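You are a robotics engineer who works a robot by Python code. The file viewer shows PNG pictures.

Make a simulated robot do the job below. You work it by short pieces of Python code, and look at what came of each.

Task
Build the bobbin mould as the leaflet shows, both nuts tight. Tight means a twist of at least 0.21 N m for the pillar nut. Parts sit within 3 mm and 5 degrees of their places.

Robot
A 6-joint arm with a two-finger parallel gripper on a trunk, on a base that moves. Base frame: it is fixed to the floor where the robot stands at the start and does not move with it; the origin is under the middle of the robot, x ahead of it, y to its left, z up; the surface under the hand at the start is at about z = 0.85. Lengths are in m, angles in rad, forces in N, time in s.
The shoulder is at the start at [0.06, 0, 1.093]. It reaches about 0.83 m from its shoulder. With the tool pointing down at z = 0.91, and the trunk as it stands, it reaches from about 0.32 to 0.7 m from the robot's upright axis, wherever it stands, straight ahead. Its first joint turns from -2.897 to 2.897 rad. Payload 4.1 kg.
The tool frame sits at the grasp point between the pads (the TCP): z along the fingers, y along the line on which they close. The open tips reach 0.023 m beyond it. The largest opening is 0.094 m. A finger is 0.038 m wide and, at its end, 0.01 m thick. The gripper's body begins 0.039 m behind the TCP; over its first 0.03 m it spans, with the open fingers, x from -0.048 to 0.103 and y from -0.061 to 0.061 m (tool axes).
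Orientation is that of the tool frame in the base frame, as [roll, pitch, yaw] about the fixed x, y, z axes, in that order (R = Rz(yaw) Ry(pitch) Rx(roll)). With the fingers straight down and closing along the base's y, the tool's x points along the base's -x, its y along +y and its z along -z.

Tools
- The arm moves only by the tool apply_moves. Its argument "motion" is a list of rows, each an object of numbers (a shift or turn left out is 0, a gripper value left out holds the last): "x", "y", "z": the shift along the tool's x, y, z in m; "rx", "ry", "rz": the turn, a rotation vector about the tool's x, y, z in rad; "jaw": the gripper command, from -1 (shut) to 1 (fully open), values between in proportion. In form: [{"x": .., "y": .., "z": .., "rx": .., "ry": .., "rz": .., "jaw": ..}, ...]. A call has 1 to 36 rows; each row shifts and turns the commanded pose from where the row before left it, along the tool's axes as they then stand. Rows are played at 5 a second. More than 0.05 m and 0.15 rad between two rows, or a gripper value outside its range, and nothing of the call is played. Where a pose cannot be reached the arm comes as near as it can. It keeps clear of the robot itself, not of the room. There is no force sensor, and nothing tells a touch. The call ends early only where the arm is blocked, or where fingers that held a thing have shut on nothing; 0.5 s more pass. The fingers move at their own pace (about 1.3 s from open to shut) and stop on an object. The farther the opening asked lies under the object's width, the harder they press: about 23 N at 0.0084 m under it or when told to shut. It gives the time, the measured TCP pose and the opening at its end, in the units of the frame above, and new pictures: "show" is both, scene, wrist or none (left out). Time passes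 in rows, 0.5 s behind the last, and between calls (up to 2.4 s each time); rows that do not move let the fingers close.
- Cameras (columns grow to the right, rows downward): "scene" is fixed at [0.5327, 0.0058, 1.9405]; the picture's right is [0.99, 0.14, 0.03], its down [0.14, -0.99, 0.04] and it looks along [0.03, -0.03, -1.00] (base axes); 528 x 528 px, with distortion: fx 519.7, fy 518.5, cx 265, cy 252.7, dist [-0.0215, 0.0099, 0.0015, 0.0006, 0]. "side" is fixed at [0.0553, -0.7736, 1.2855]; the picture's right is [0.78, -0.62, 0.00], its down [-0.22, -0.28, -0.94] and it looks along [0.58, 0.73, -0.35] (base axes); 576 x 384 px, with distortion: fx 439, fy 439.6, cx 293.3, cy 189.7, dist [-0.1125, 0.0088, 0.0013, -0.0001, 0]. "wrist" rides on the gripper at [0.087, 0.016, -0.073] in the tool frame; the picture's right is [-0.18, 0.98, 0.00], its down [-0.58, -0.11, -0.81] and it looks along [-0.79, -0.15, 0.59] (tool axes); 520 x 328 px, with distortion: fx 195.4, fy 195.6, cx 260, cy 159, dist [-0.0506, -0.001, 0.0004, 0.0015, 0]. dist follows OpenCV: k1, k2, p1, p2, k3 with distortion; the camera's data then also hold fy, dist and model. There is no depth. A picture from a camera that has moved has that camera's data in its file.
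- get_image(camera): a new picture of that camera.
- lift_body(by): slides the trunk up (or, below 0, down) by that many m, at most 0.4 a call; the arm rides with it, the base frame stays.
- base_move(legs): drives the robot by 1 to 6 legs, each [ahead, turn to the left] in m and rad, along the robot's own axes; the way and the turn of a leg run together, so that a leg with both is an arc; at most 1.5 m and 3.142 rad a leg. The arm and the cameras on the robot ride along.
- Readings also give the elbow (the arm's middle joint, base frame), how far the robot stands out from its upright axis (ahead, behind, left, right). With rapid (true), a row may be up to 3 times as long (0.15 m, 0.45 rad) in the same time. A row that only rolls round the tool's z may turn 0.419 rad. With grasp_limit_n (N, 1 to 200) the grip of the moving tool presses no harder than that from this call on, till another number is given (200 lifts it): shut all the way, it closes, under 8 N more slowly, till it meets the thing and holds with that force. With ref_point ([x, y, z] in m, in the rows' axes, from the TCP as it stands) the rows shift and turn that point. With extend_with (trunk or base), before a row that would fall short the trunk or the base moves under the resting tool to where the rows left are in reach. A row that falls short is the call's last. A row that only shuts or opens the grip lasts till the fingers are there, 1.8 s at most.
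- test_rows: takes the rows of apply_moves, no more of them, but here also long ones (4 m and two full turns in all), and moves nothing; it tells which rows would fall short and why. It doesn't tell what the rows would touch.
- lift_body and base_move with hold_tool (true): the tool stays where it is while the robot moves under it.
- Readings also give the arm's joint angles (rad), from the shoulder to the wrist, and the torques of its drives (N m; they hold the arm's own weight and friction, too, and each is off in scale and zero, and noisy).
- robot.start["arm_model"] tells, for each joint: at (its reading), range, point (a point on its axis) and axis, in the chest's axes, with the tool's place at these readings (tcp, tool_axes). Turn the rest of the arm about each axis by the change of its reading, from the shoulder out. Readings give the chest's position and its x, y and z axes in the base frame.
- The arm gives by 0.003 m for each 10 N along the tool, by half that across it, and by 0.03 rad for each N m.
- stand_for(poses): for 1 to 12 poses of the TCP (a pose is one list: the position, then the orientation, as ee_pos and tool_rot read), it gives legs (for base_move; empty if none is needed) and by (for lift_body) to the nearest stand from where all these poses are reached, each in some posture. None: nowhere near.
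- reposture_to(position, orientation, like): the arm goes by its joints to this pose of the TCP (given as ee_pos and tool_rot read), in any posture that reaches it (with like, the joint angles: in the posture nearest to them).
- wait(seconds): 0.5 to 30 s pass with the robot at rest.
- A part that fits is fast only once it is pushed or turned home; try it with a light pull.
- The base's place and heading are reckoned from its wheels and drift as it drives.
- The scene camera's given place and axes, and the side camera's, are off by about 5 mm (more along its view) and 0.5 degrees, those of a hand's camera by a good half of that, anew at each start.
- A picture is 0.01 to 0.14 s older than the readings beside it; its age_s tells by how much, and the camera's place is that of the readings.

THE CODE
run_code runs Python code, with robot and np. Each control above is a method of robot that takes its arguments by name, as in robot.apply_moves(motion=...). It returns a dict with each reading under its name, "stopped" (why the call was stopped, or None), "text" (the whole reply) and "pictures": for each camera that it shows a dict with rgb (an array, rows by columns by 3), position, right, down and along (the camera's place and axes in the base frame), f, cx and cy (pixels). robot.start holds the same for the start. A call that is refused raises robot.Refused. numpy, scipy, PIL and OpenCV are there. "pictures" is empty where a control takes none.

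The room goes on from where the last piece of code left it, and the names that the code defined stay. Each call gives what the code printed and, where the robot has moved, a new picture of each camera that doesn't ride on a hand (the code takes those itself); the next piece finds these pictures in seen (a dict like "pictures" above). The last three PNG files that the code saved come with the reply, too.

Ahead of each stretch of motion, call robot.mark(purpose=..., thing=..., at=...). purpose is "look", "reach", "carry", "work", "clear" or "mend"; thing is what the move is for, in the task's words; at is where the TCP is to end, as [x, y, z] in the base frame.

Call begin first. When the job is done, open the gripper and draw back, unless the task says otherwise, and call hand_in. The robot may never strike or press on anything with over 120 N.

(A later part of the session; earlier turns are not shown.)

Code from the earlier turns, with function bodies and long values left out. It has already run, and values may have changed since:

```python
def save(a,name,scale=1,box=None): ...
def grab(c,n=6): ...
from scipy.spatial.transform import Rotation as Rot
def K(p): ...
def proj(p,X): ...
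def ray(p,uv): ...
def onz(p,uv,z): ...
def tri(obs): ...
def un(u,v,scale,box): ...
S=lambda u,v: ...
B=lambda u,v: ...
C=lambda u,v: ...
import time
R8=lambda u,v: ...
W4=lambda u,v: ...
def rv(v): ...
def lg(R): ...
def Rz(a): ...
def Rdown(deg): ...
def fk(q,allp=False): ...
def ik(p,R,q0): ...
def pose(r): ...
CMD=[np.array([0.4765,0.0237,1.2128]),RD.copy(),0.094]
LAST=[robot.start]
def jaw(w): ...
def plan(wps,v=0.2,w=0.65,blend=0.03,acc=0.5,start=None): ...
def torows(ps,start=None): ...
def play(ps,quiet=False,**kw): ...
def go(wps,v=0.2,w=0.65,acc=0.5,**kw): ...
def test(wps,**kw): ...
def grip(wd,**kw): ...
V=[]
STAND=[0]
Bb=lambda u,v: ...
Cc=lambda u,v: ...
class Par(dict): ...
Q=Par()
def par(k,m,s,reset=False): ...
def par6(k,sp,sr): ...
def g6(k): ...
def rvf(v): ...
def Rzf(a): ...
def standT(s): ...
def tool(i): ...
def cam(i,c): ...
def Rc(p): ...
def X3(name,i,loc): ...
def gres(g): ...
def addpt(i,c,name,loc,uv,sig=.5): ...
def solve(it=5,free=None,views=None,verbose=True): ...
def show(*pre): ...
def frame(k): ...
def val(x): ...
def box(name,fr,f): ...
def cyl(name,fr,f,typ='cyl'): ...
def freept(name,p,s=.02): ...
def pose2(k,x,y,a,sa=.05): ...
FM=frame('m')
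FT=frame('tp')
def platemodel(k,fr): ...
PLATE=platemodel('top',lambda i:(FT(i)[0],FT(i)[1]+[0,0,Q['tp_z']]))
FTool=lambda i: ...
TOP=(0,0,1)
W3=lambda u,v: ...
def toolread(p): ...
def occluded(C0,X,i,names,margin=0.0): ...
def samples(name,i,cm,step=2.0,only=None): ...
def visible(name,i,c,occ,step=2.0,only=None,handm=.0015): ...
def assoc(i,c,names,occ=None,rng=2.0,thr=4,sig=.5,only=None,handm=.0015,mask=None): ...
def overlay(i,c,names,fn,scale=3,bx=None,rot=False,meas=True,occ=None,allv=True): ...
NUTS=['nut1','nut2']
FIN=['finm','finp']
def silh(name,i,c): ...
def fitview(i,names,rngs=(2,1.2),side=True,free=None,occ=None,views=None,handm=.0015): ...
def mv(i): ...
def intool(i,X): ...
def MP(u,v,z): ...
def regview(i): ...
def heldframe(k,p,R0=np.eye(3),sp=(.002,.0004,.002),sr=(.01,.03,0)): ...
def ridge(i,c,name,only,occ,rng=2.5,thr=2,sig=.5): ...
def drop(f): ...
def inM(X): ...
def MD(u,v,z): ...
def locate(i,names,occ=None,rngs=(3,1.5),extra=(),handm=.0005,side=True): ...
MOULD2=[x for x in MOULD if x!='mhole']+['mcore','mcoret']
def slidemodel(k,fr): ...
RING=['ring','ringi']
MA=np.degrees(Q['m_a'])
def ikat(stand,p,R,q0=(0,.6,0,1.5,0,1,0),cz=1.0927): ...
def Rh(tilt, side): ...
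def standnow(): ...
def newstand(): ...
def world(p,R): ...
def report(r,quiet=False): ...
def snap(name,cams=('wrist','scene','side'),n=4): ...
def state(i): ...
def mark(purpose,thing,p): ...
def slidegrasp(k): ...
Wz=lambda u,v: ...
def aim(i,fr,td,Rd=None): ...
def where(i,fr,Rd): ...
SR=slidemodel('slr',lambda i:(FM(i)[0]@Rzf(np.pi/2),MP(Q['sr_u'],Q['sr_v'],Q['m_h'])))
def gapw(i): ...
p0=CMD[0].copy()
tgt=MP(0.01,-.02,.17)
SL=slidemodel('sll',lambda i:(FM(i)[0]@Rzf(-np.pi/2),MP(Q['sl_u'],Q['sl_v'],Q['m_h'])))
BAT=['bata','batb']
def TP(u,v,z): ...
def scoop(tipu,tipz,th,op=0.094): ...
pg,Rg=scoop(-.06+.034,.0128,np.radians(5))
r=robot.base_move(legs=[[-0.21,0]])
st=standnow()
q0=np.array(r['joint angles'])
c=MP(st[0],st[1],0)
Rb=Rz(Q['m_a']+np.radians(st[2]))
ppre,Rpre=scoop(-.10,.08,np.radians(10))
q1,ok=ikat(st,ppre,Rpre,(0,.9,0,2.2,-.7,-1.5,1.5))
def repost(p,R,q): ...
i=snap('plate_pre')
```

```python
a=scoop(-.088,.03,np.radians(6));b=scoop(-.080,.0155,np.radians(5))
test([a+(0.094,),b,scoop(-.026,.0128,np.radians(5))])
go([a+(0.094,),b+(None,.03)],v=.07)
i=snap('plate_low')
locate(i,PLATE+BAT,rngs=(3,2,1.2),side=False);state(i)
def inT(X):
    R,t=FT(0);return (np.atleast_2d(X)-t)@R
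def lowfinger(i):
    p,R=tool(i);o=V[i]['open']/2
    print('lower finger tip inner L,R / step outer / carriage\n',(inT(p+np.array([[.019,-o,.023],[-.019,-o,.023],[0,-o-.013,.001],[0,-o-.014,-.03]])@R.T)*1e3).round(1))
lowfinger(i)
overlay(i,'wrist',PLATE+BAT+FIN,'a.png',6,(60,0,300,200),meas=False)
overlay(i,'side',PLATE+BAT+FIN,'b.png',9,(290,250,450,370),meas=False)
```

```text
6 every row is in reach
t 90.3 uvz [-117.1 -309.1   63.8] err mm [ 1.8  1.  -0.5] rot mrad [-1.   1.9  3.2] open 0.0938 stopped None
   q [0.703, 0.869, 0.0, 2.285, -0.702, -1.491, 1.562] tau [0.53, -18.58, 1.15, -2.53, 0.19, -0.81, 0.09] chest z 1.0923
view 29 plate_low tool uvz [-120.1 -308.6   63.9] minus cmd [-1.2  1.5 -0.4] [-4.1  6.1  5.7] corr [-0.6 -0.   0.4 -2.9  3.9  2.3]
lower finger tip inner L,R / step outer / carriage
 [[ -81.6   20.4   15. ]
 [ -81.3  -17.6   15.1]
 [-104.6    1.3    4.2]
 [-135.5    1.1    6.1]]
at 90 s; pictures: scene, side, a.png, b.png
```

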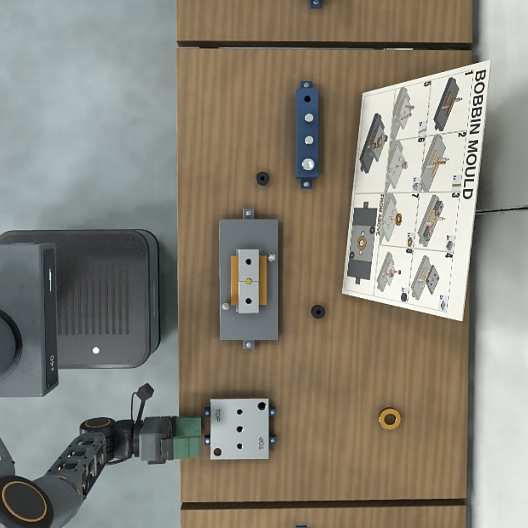

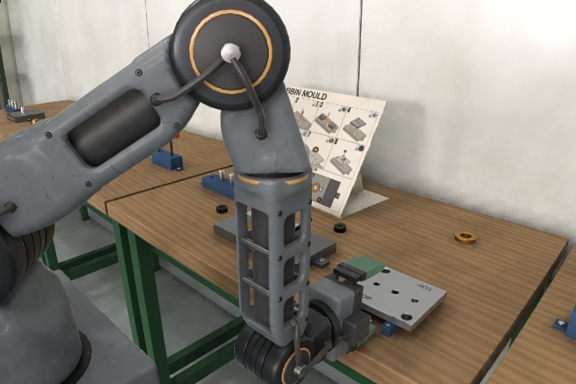

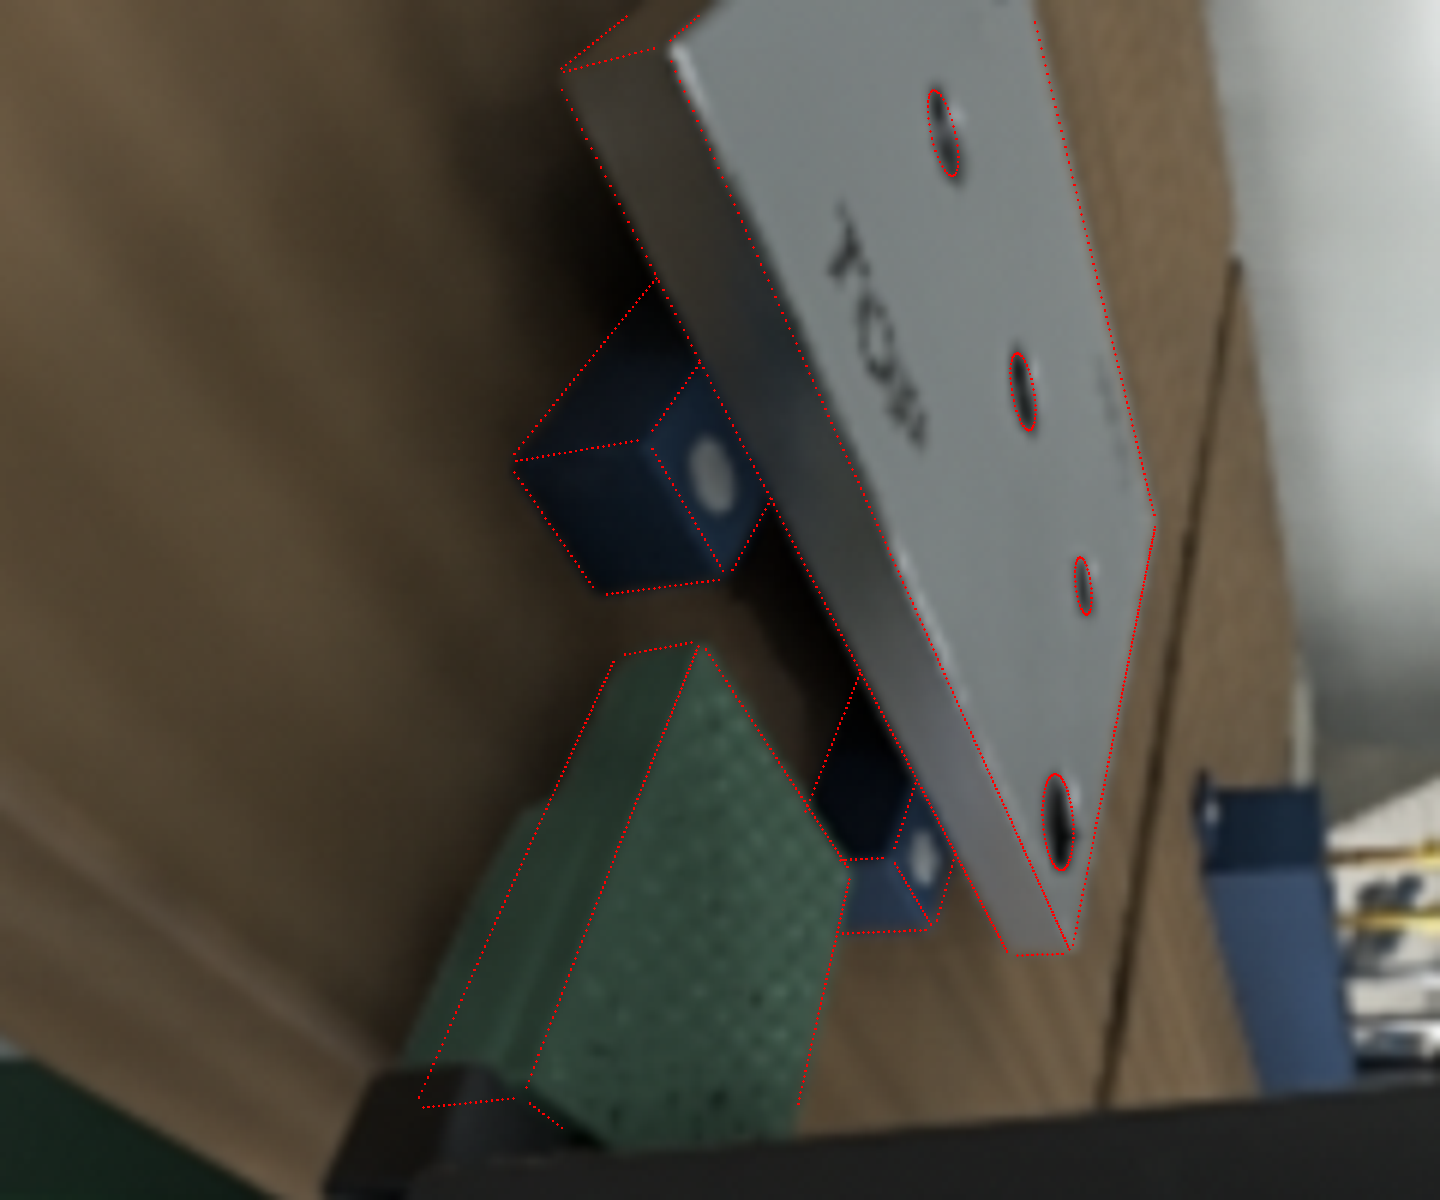

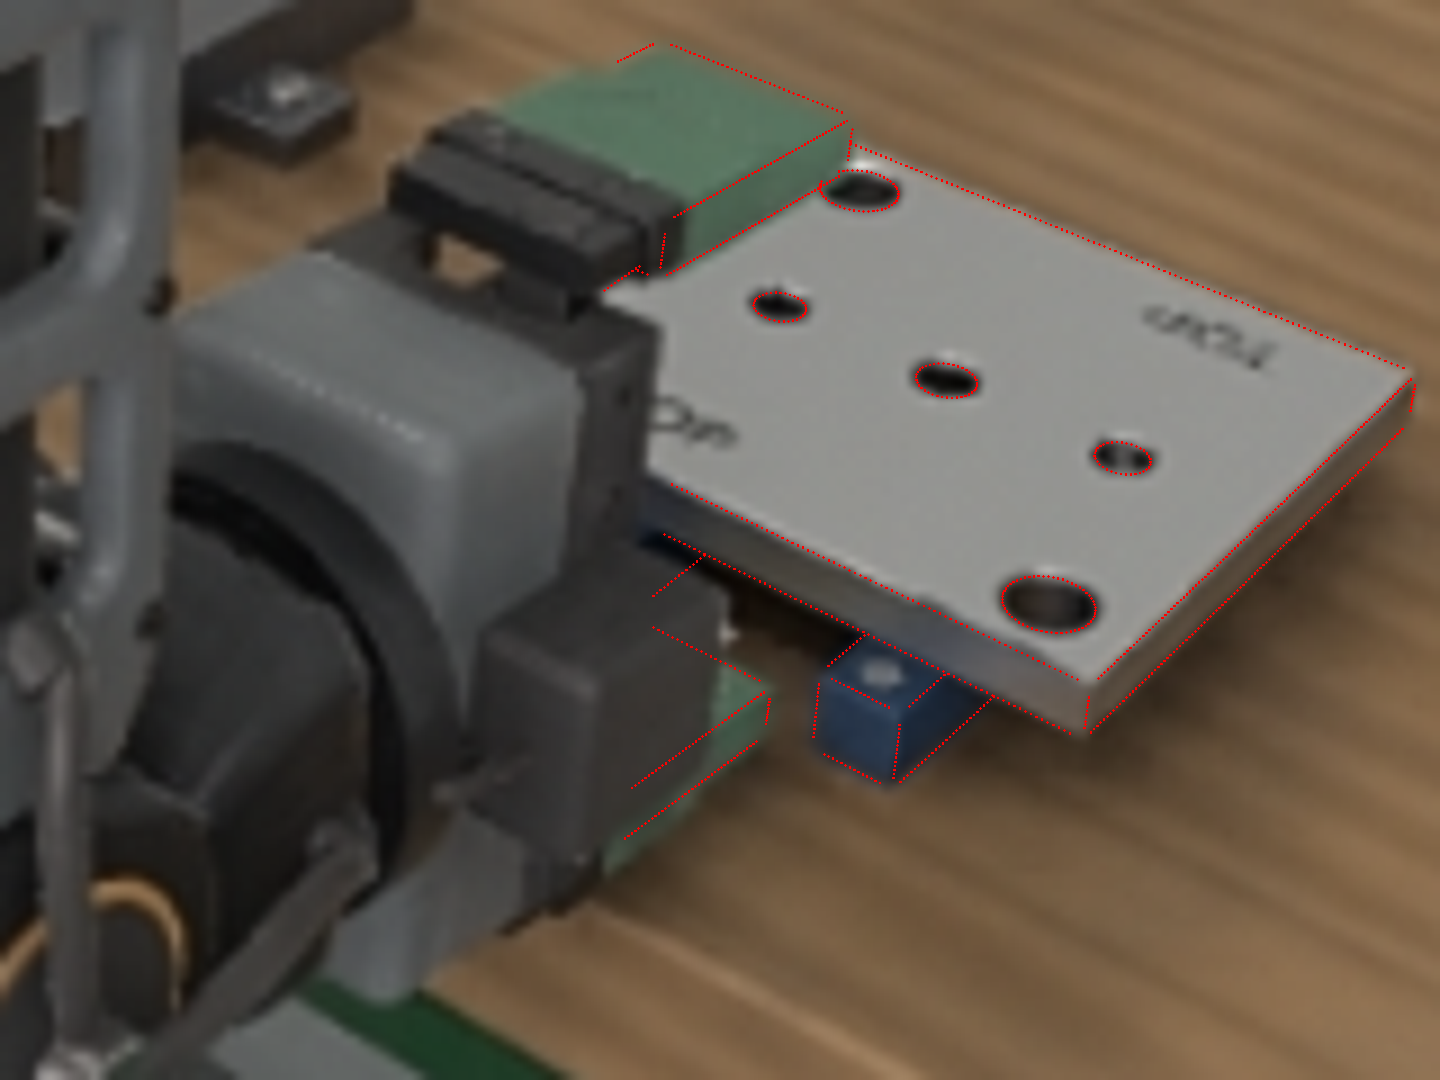

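```python
OFF=MD(.001,-.0014,.0003)
def sc_(tipu,tipz,deg,op=.094):
    p,R=scoop(tipu,tipz,np.radians(deg),op);return p+OFF,R
go([sc_(-.076,.013,4.3)+(None,.015),sc_(-.054,.0129,4.3)],v=.03,acc=.3)
i=snap('plate_in1');locate(i,PLATE+BAT,rngs=(3,2,1.2),side=False);state(i);lowfinger(i)
overlay(i,'wrist',PLATE+BAT+FIN,'a.png',6,(60,0,300,200),meas=False)
```

```text
t 92.1 uvz [ -91.4 -311.2   60.6] err mm [ 1.1  0.3 -1.2] rot mrad [-1.   4.2  3.2] open 0.0938 stopped None
   q [0.654, 0.894, 0.0, 2.206, -0.656, -1.457, 1.593] tau [0.67, -19.06, 1.13, -3.2, 0.19, -0.87, 0.08] chest z 1.0923
view 30 plate_in1 tool uvz [ -93.3 -310.2   60.5] minus cmd [-0.7  1.3 -1.3] [-4.   7.9  3.8] corr [-0.8 -0.5 -0.4 -2.2  3.1 -0.4]
lower finger tip inner L,R / step outer / carriage
 [[ -54.2   18.8   11.8]
 [ -54.1  -19.2   11.9]
 [ -77.1   -0.3    0.7]
 [-108.1   -0.4    2.3]]
at 92 s; pictures: scene, side, a.png
```

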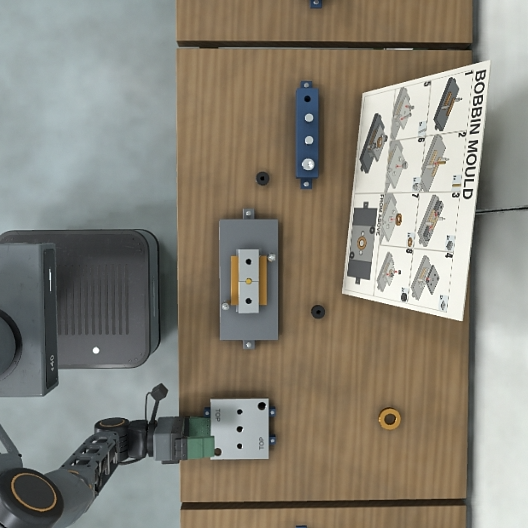

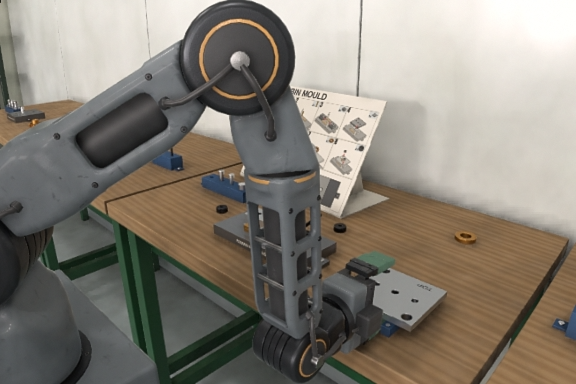

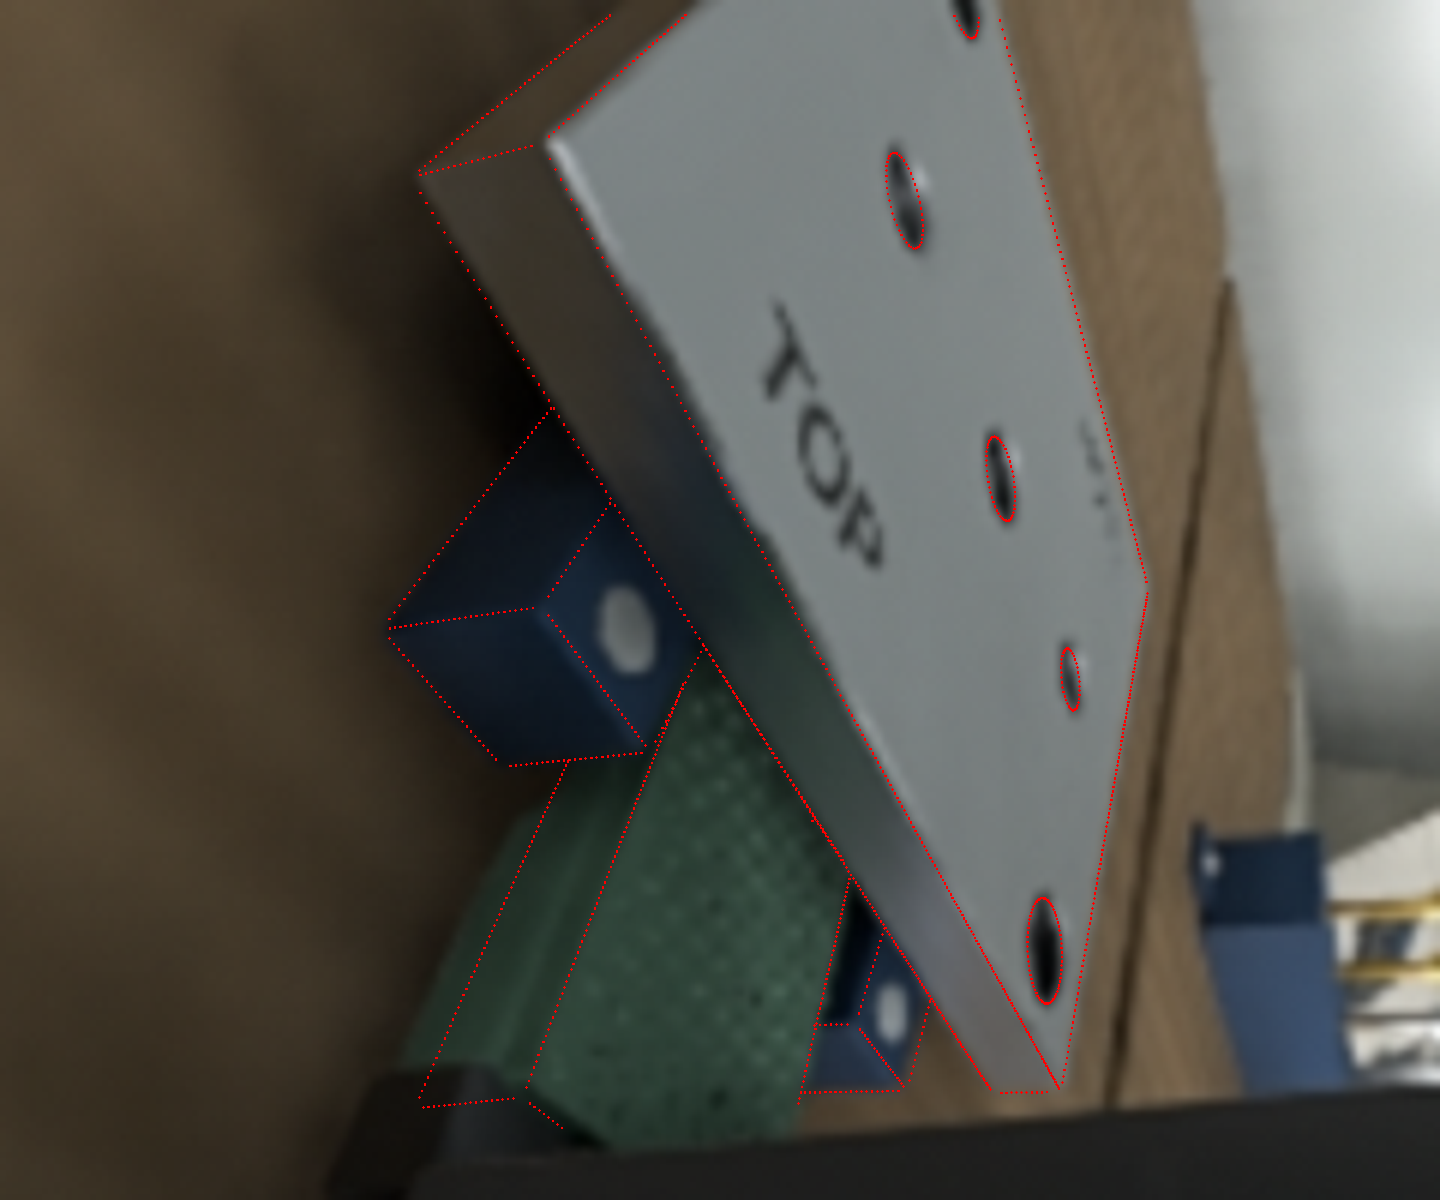

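```python
go([sc_(-.045,.0134,4.3),sc_(-.025,.0134,4.3)],v=.03,acc=.3)
i=snap('plate_in2');locate(i,PLATE+BAT,rngs=(3,2,1.2),side=False);state(i);lowfinger(i)
overlay(i,'wrist',PLATE+BAT+FIN,'a.png',6,(60,0,300,200),meas=False)
def lever(deg,op):
    a=np.radians(deg);return sc_(.06-.085*np.cos(a),.0163+.085*np.sin(a),deg,op)
test([lever(4.5,.094),lever(15,.094),lever(15,.012)])
```

```text
t 93.8 uvz [ -63.5 -311.2   61.9] err mm [-0.   0.3 -0.4] rot mrad [-1.  -3.8  3.2] open 0.0938 stopped None
   q [0.604, 0.909, 0.0, 2.129, -0.609, -1.415, 1.627] tau [0.98, -20.11, 1.25, -3.94, 0.13, -0.87, 0.07] chest z 1.0923
view 31 plate_in2 tool uvz [ -64.5 -310.3   61.1] minus cmd [-0.9  1.2 -1.2] [-4.6  1.6  3.4] corr [-0.6 -0.3 -0.8 -4.1  5.3 -0.5]
lower finger tip inner L,R / step outer / carriage
 [[-25.   18.6  12.5]
 [-24.9 -19.4  12.7]
 [-47.9  -0.5   1.3]
 [-78.9  -0.6   2.7]]
6 every row is in reach
at 94 s; pictures: scene, side, a.png
```

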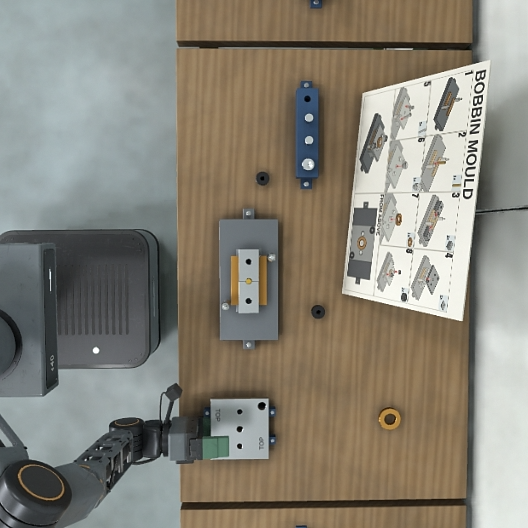

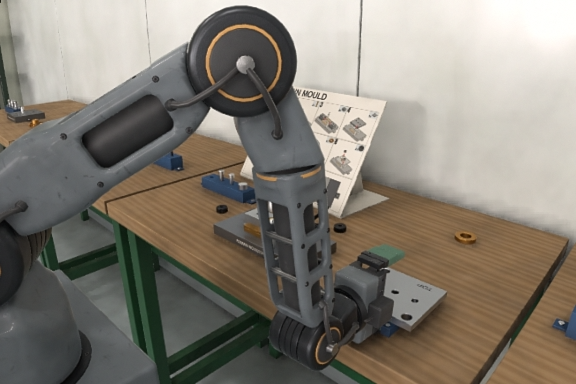

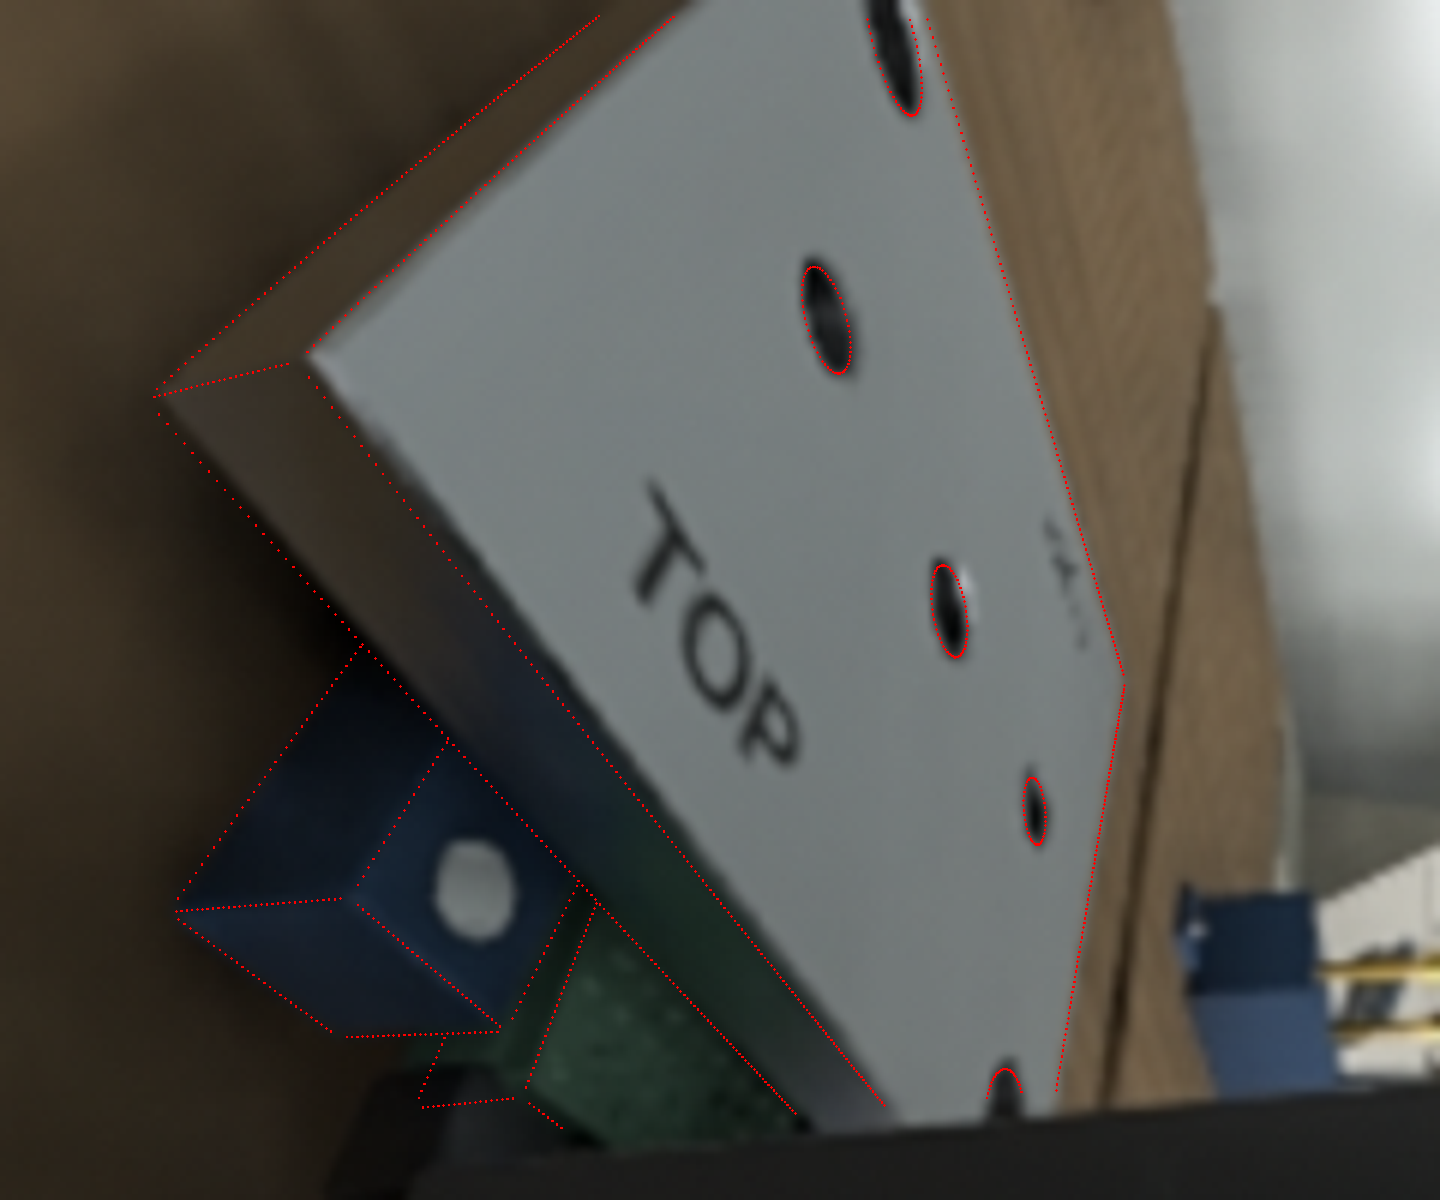

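```python
ps=[]
a0=sc_(-.025,.0134,4.3);a1=lever(4.5,.094)
for s in(.25,.6,1): ps.append((a0[0]*(1-s)+a1[0]*s,a1[1],.094))
degs=[6.5,8.5,10.5,12,13.3,14.3,15,15,15,15,15,15,15,15]
ops=[.094,.094,.092,.087,.080,.072,.063,.054,.045,.036,.028,.021,.016,.0135]
for k,(dg,op) in enumerate(zip(degs,ops)):
    ps.append(lever(dg,op)+(ops[k+1] if k+1<len(ops) else .0135,))
play(ps)
grip(0.0)
i=snap('plate_grip')
R0=np.array([[0,1,0],[0,0,1],[1,0,0.]])  # plate axes in tool axes
FHP=heldframe('hp',(0,-.006,.048),R0,sp=(.003,.001,.003),sr=(.02,.03,.01));HP=platemodel('hpl',FHP)
overlay(i,'wrist',HP+BAT+FIN,'a.png',4,(60,0,400,220),meas=False)
```

```text
t 97.5 uvz [ -60.6 -311.3   49.2] err mm [ 1.1  0.2 -1.8] rot mrad [-1.  -6.6 -2.8] open 0.0146 stopped None
   q [0.588, 0.85, 0.0, 2.142, -0.609, -1.19, 1.658] tau [1.27, -23.56, 1.19, -5.79, 0.34, -1.63, -0.01] chest z 1.0923
t 99.0 uvz [ -61.7 -312.1   50.1] err mm [ 0.  -0.6 -0.9] rot mrad [-2.   1.4 -2.8] open 0.0119 stopped None
   q [0.588, 0.845, 0.0, 2.145, -0.611, -1.183, 1.66] tau [1.18, -24.18, 1.15, -5.09, 0.33, -1.58, 0.05] chest z 1.0923
at 99 s; pictures: scene, side, a.png
```

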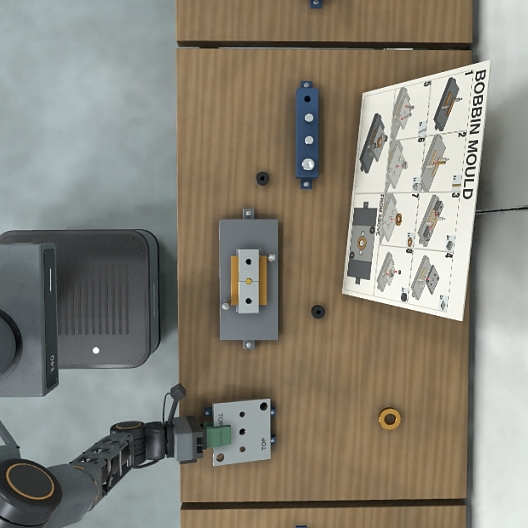

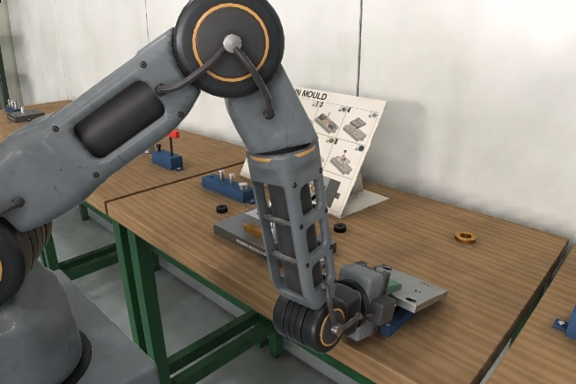

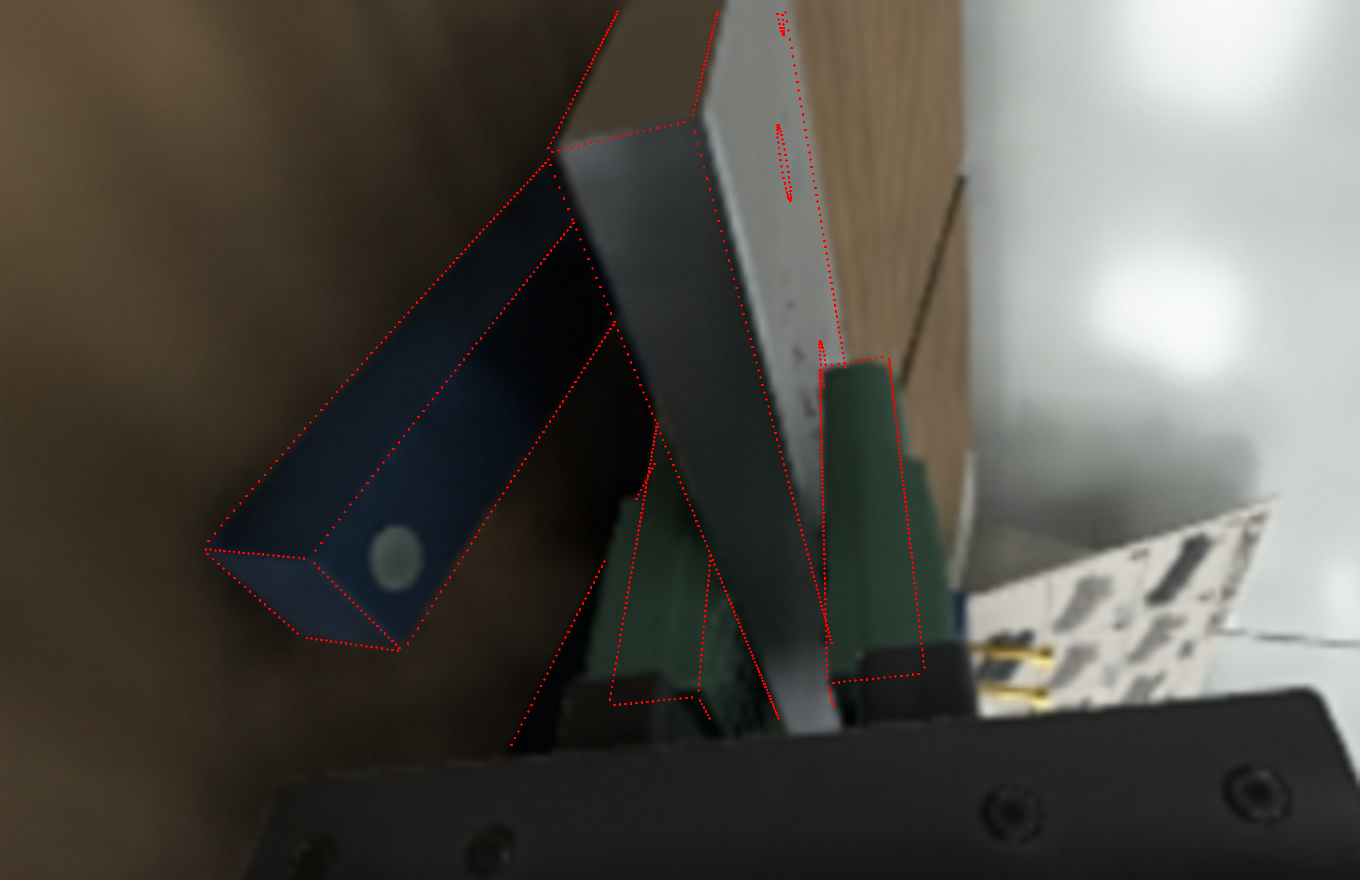

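```python
mark('carry','top plate',MP(-.048,0,.061))
p0=CMD[0].copy()
wps=[(p0+[0,0,.025],None,None,.06),(MP(-.052,-.24,.112),Rh(0.02,1)),(MP(-.048,0,.112),Rh(0,1)),(MP(-.048,0,.101),None,None,.04)]
test(wps,v=.13,w=.3)
go(wps,v=.13,w=.3,acc=.6)
i=snap('plate_hover')
par('tp_t',.012,.0001,True);Q['tp_z']=.015
def fitplate(i,rngs=(3,2,1.2),wr=True):
    names=HP+MOULD2+SL+SR+NUTS
    for rng in rngs:
        assoc(i,'scene',HP,names,rng=min(rng,2),handm=.004)
        assoc(i,'side',HP,names,rng=min(rng,2),handm=.004)
        assoc(i,'wrist',['hpl'],names,rng=rng,only=['-0-','0+-','-+0','+0+'])
        locate(i,MOULD2+SL+SR+NUTS+BAT,occ=names,rngs=(rng,),extra=('hp_',),side=False)
    state(i);show('hp_');where(i,FHP,FM(0)[0])
    print('holes',(inM(np.vstack([X3('hplhn',i,TOP),X3('hplhf',i,TOP)]))*1e3-np.array([[-1,-1,0],[1,1,0]])*[Q['m_pu']*1e3,Q['m_pv']*1e3,0]).round(2).tolist())
fitplate(i)
overlay(i,'wrist',HP+MOULD2+SL+SR+NUTS+BAT+FIN,'a.png',4,(20,0,400,220),meas=False)
overlay(i,'scene',HP+MOULD2+FIN,'b.png',9,(195,210,300,350),meas=False)
overlay(i,'side',HP+MOULD2+SL+SR+FIN,'c.png',8,(170,150,350,285),meas=False)
```

```text
20 every row is in reach
t 103.5 uvz [-47.8  -0.4 100. ] err mm [ 0.2 -0.4 -1. ] rot mrad [-2.  -2.8 -2.8] open 0.0119 stopped None
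   q [-0.386, 0.812, 0.0, 2.239, 0.394, -1.489, 1.534] tau [0.32, -28.26, 1.16, -9.31, -0.02, -3.16, 0.03] chest z 1.0937
view 33 plate_hover tool uvz [-48.4   0.8  97. ] minus cmd [-0.4  0.8 -4. ] [-6.9 -5.4 -3.1] corr [ 0.7 -0.1 -1.  -4.  -4.  -0.8]
hp_0=1.4(0.1), hp_3=10.6(1.5), hp_1=-5.2(0.1), hp_4=9.6(1.7), hp_2=47.0(0.2), hp_5=-5.0(1.9)
part uvz [-1.29  1.98 92.04] rot mrad [-11.9   5.2   6.5]
holes [[-0.91, 1.83, 104.85], [-1.54, 2.42, 103.23]]
at 103 s; pictures: scene, side, a.png, b.png, c.png
```

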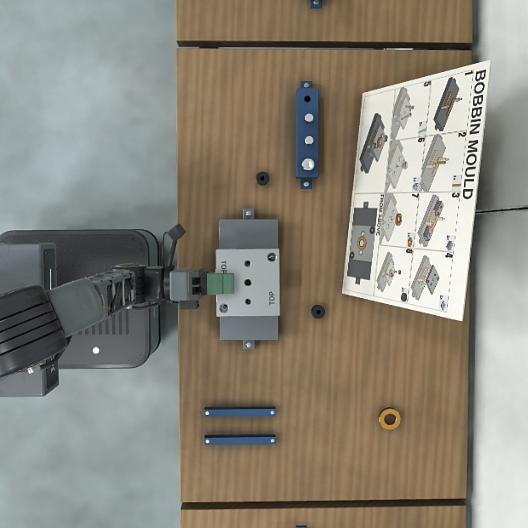

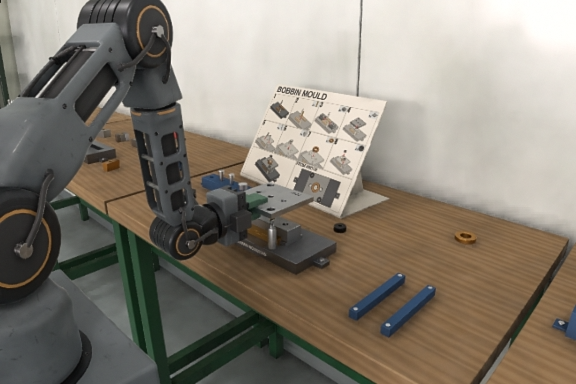

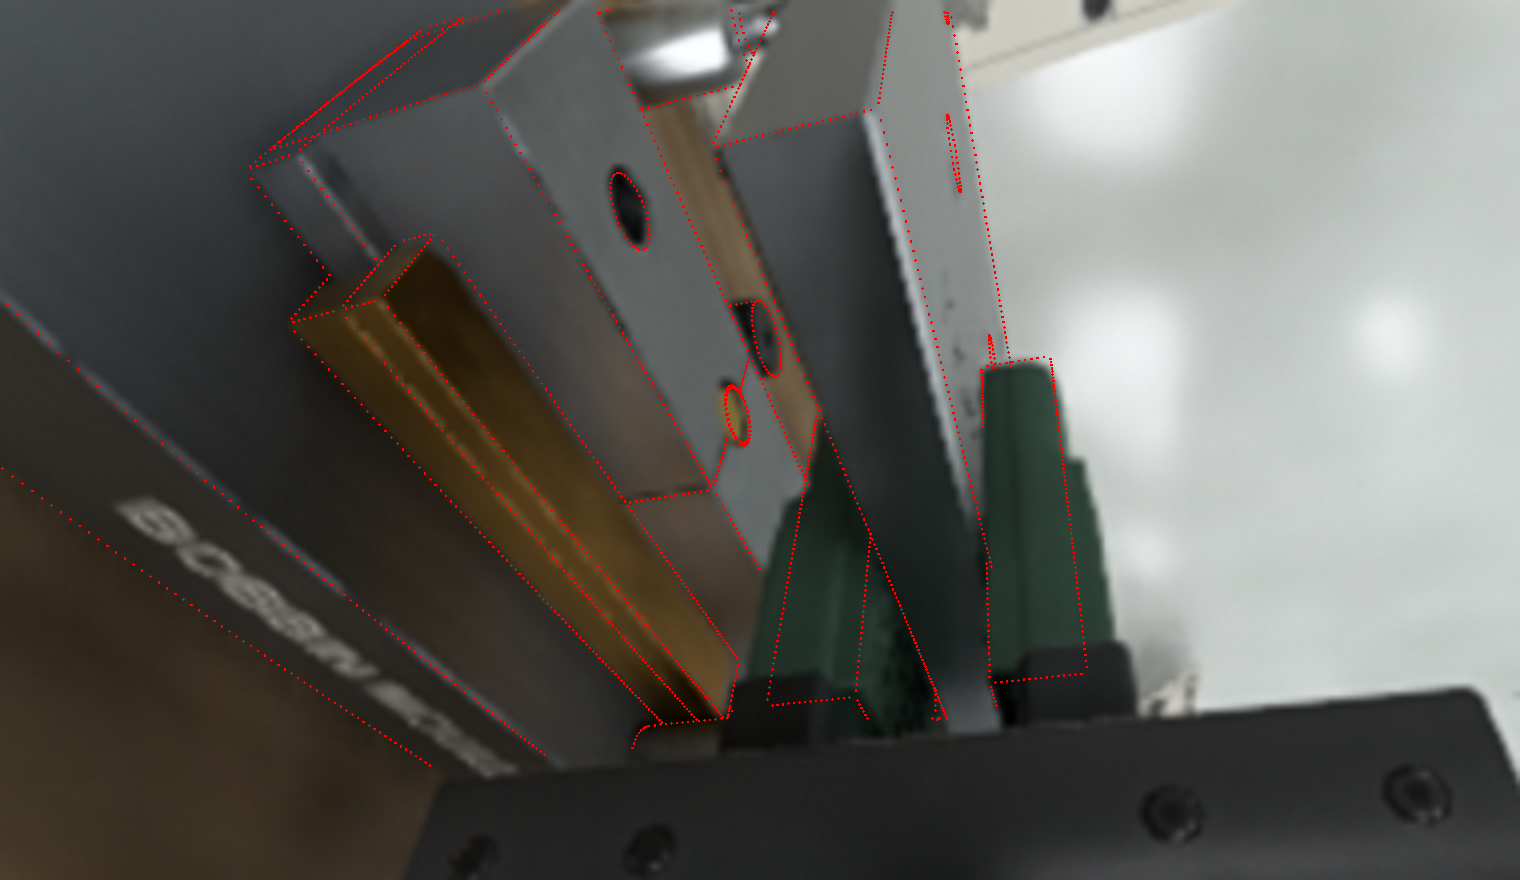

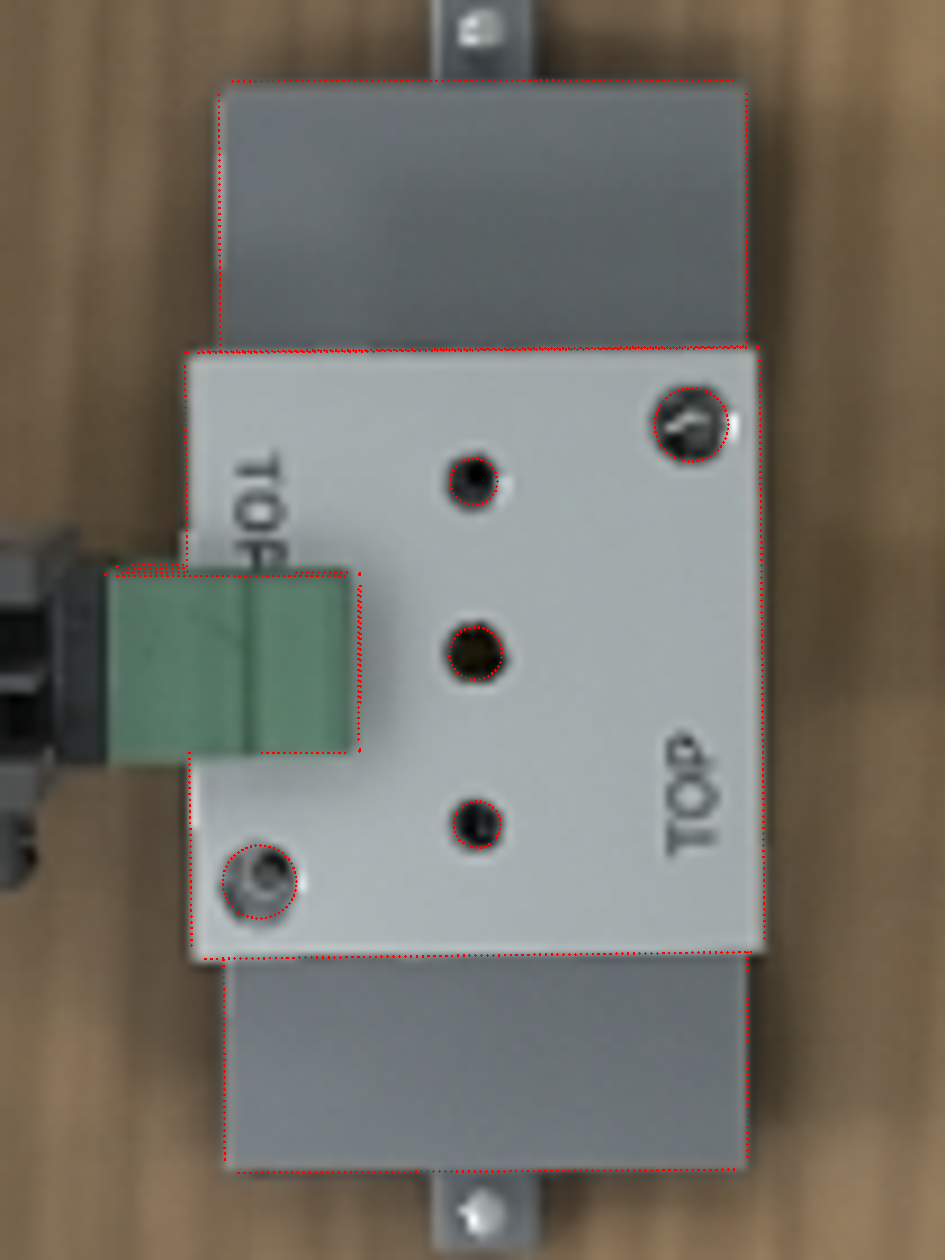

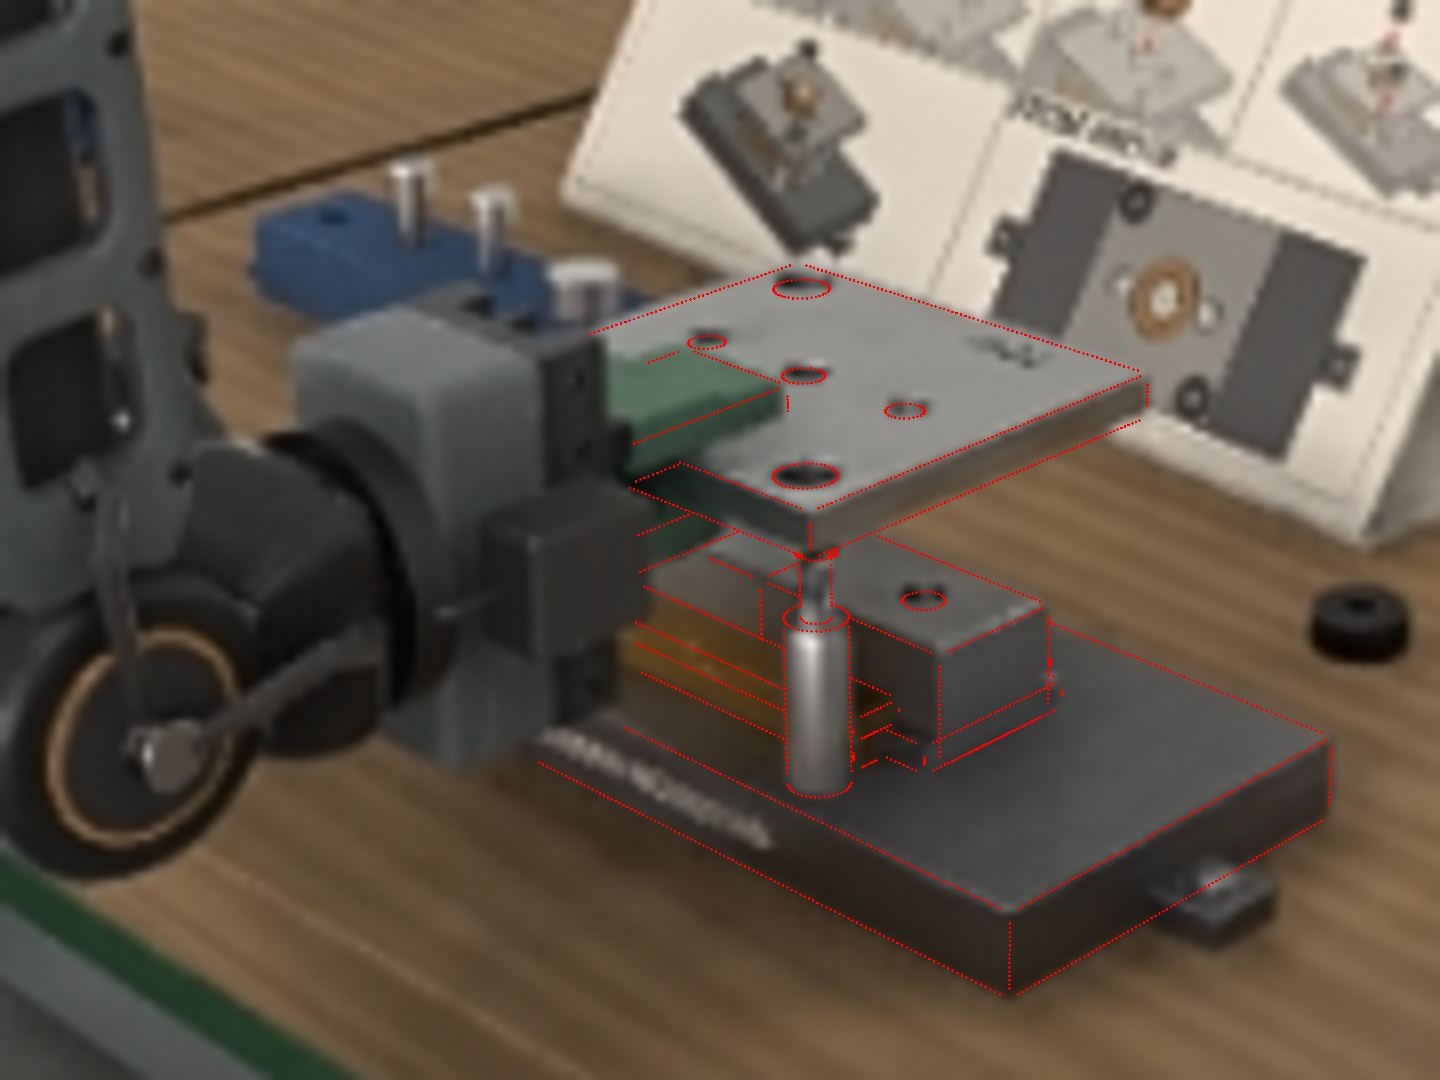

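```python
t0=time.time()
par('sl_h',.032,.0002,True);par('m_h',.022,.0002,True)
for j,nm in [(14,'sb'),(15,'sc_'),(20,'sb'),(16,'hsl'),(17,'hsl'),(18,'hsl'),(19,'hsl'),(21,'hbl'),(22,'hbl'),(23,'hbl'),(24,'hbl'),(25,'hbl')]:
    assoc(j,'wrist',[nm],[nm,nm+'f'],rng=2,only=silh(nm,j,'wrist'));ridge(j,'wrist',nm,['-0+'],[nm])
ridge(i,'wrist','base',['-0+'],MOULD2+HP)
drop(lambda k:k[2] in('hslo','hblo','sbo','sc_o','sao','slro','sllo') and k[1]=='wrist')
solve(3);print(time.time()-t0)
show('scene','side','wrist','tz','m_','sl_','tp_','st','mc')
fitplate(i,rngs=(2,1.2))
overlay(i,'side',HP+MOULD2+SL+SR+FIN,'c.png',10,(220,170,340,275),meas=False)
```

```text
n 24436 median abs res 0.212
3.0684337615966797
scene0=-0.4(1.8), scene1=-0.7(1.5), scene2=-3.3(1.1), scene3=5.8(1.4), scene4=3.5(1.6), scene5=-2.3(0.8)
side0=-2.6(0.9), side1=-1.7(0.9), side2=0.9(0.6), side3=3.3(0.5), side4=-2.1(0.8), side5=1.4(0.5)
wrist0=-3.0(0.1), wrist1=0.0(0.0), wrist2=0.1(0.3), wrist3=-0.4(0.5), wrist4=-1.4(0.4), wrist5=-0.1(0.3)
tz=849.9(0.3)
m_x=536.4(0.3), m_y=-94.2(0.3), m_a=145.1(0.8), m_hu=59.9(0.1), m_hv=125.2(0.1), m_h=22.8(0.1), m_ri=20.1(0.0), m_ro=36.2(0.0), m_rv=50.0(0.1), m_rh=37.0(0.1), m_rl=31.0(4.0), m_pu=46.1(0.1), m_pv=47.9(0.1), m_pr=7.9(0.0), m_ph=67.8(3.8), m_sr=3.8(0.0), m_sh=84.6(0.1), m_hr=6.4(0.0), m_str=3.0(0.0)
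sl_l=31.9(0.1), sl_w=20.0(0.0), sl_h=31.4(0.1), sl_fw=25.1(0.0), sl_fh=7.2(0.1), sl_hx=-7.5(0.3), sl_hr=5.3(0.2), sl_u=0.4(0.1), sl_v=31.9(0.1)
tp_x=561.4(0.4), tp_y=-404.2(0.5), tp_a=145.0(1.3), tp_hu=60.4(0.1), tp_hv=63.9(0.1), tp_z=15.3(0.1), tp_t=11.6(0.1), tp_hr=7.7(0.1), tp_cr=5.6(0.1), tp_av=36.3(0.1), tp_ar=5.1(0.0)
st1_x=0.3(0.4), st1_y=3.0(0.4), st1_a=0.4(1.0), st2_x=0.7(0.6), st2_y=3.5(0.6), st2_a=-1.5(1.5)
mc_h=54.7(0.1)
view 33 plate_hover tool uvz [-49.3   0.8  97.8] minus cmd [-1.3  0.7 -3.1] [-4.1 -4.4 -2.2] corr [ 0.7  0.2 -0.1 -1.4 -2.6 -0.7]
hp_0=1.5(0.1), hp_3=4.4(1.4), hp_1=-5.3(0.1), hp_4=11.9(1.6), hp_2=48.1(0.2), hp_5=-3.6(1.9)
part uvz [-1.22  2.1  92.75] rot mrad [-7.8  0.   9.4]
holes [[-0.76, 1.76, 104.7], [-1.67, 2.61, 103.95]]
at 103 s; pictures: c.png
```

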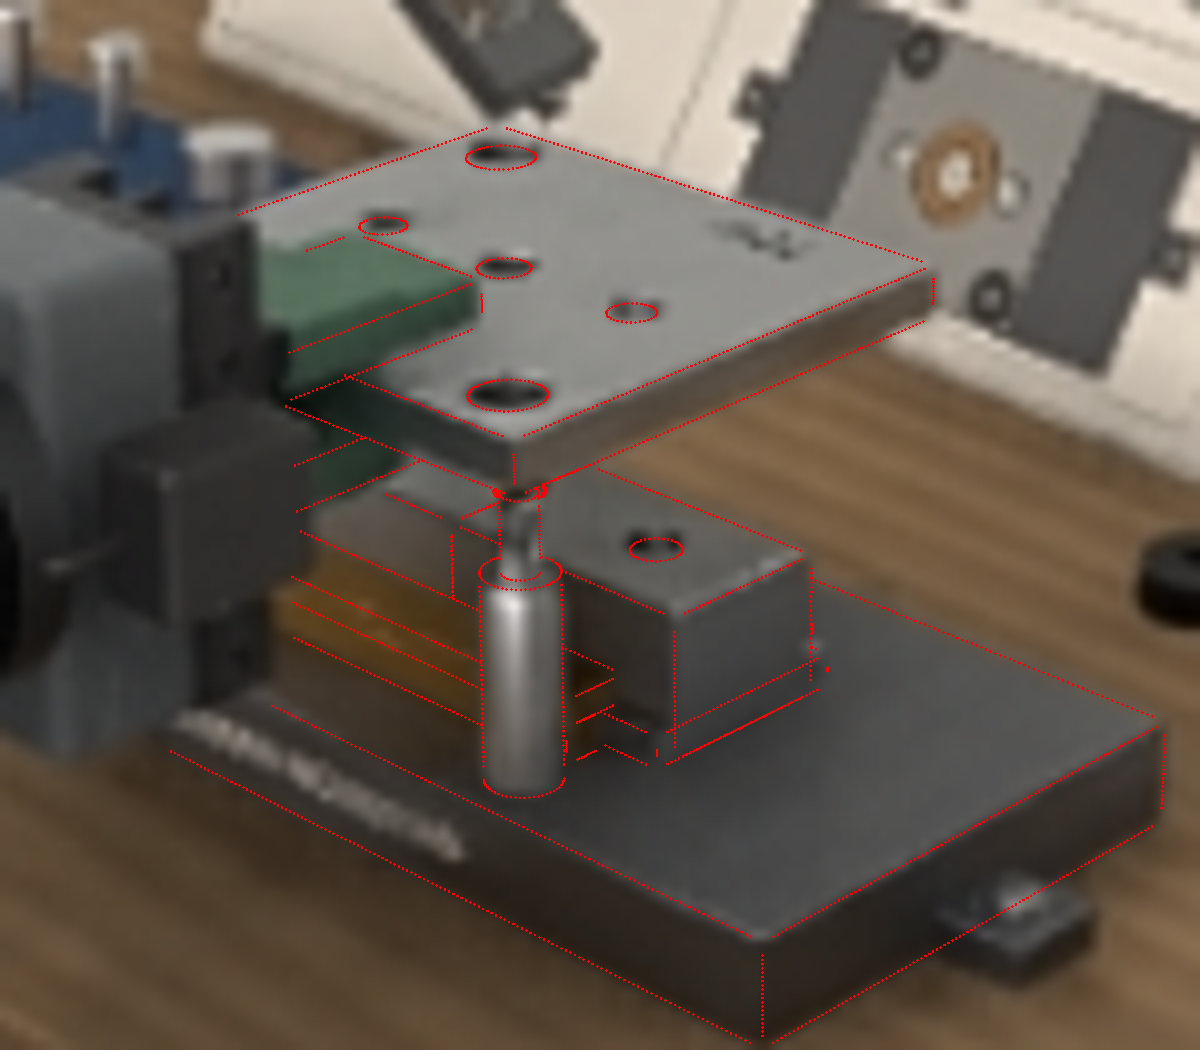

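```python
RM=FM(0)[0]
a=aim(i,FHP,MP(0,0,.087),RM);b=aim(i,FHP,MP(0,0,.0705),RM)
go([a+(None,.012),b],v=.025,acc=.3)
i=snap('plate_low')
fitplate(i)
overlay(i,'wrist',HP+MOULD2+SL+SR+NUTS+BAT+FIN,'a.png',4,(20,0,400,220),meas=False)
overlay(i,'scene',HP+MOULD2+FIN,'b.png',13,(205,238,290,325),meas=False)
```

```text
t 105.3 uvz [-47.   -1.2  77.8] err mm [-0.2  0.4 -0.8] rot mrad [-0.8  1.2  1.3] open 0.0119 stopped None
   q [-0.382, 0.885, 0.0, 2.203, 0.396, -1.52, 1.557] tau [0.38, -29.0, 1.06, -8.39, 0.08, -3.17, 0.08] chest z 1.0937
view 34 plate_low tool uvz [-50.   -0.6  77.1] minus cmd [-3.1  1.1 -1.6] [-3.7  2.4  3.6] corr [-1.1  0.7  0.5 -2.7 -0.8  1.7]
hp_0=0.0(0.1), hp_3=-1.1(1.4), hp_1=-6.0(0.1), hp_4=2.6(2.0), hp_2=50.1(0.2), hp_5=3.6(2.2)
part uvz [ 0.09 -0.87 70.93] rot mrad [ 7.7  1.3 -3.6]
holes [[-0.07, -0.79, 82.2], [0.27, -1.12, 82.82]]
at 105 s; pictures: scene, side, a.png, b.png
```

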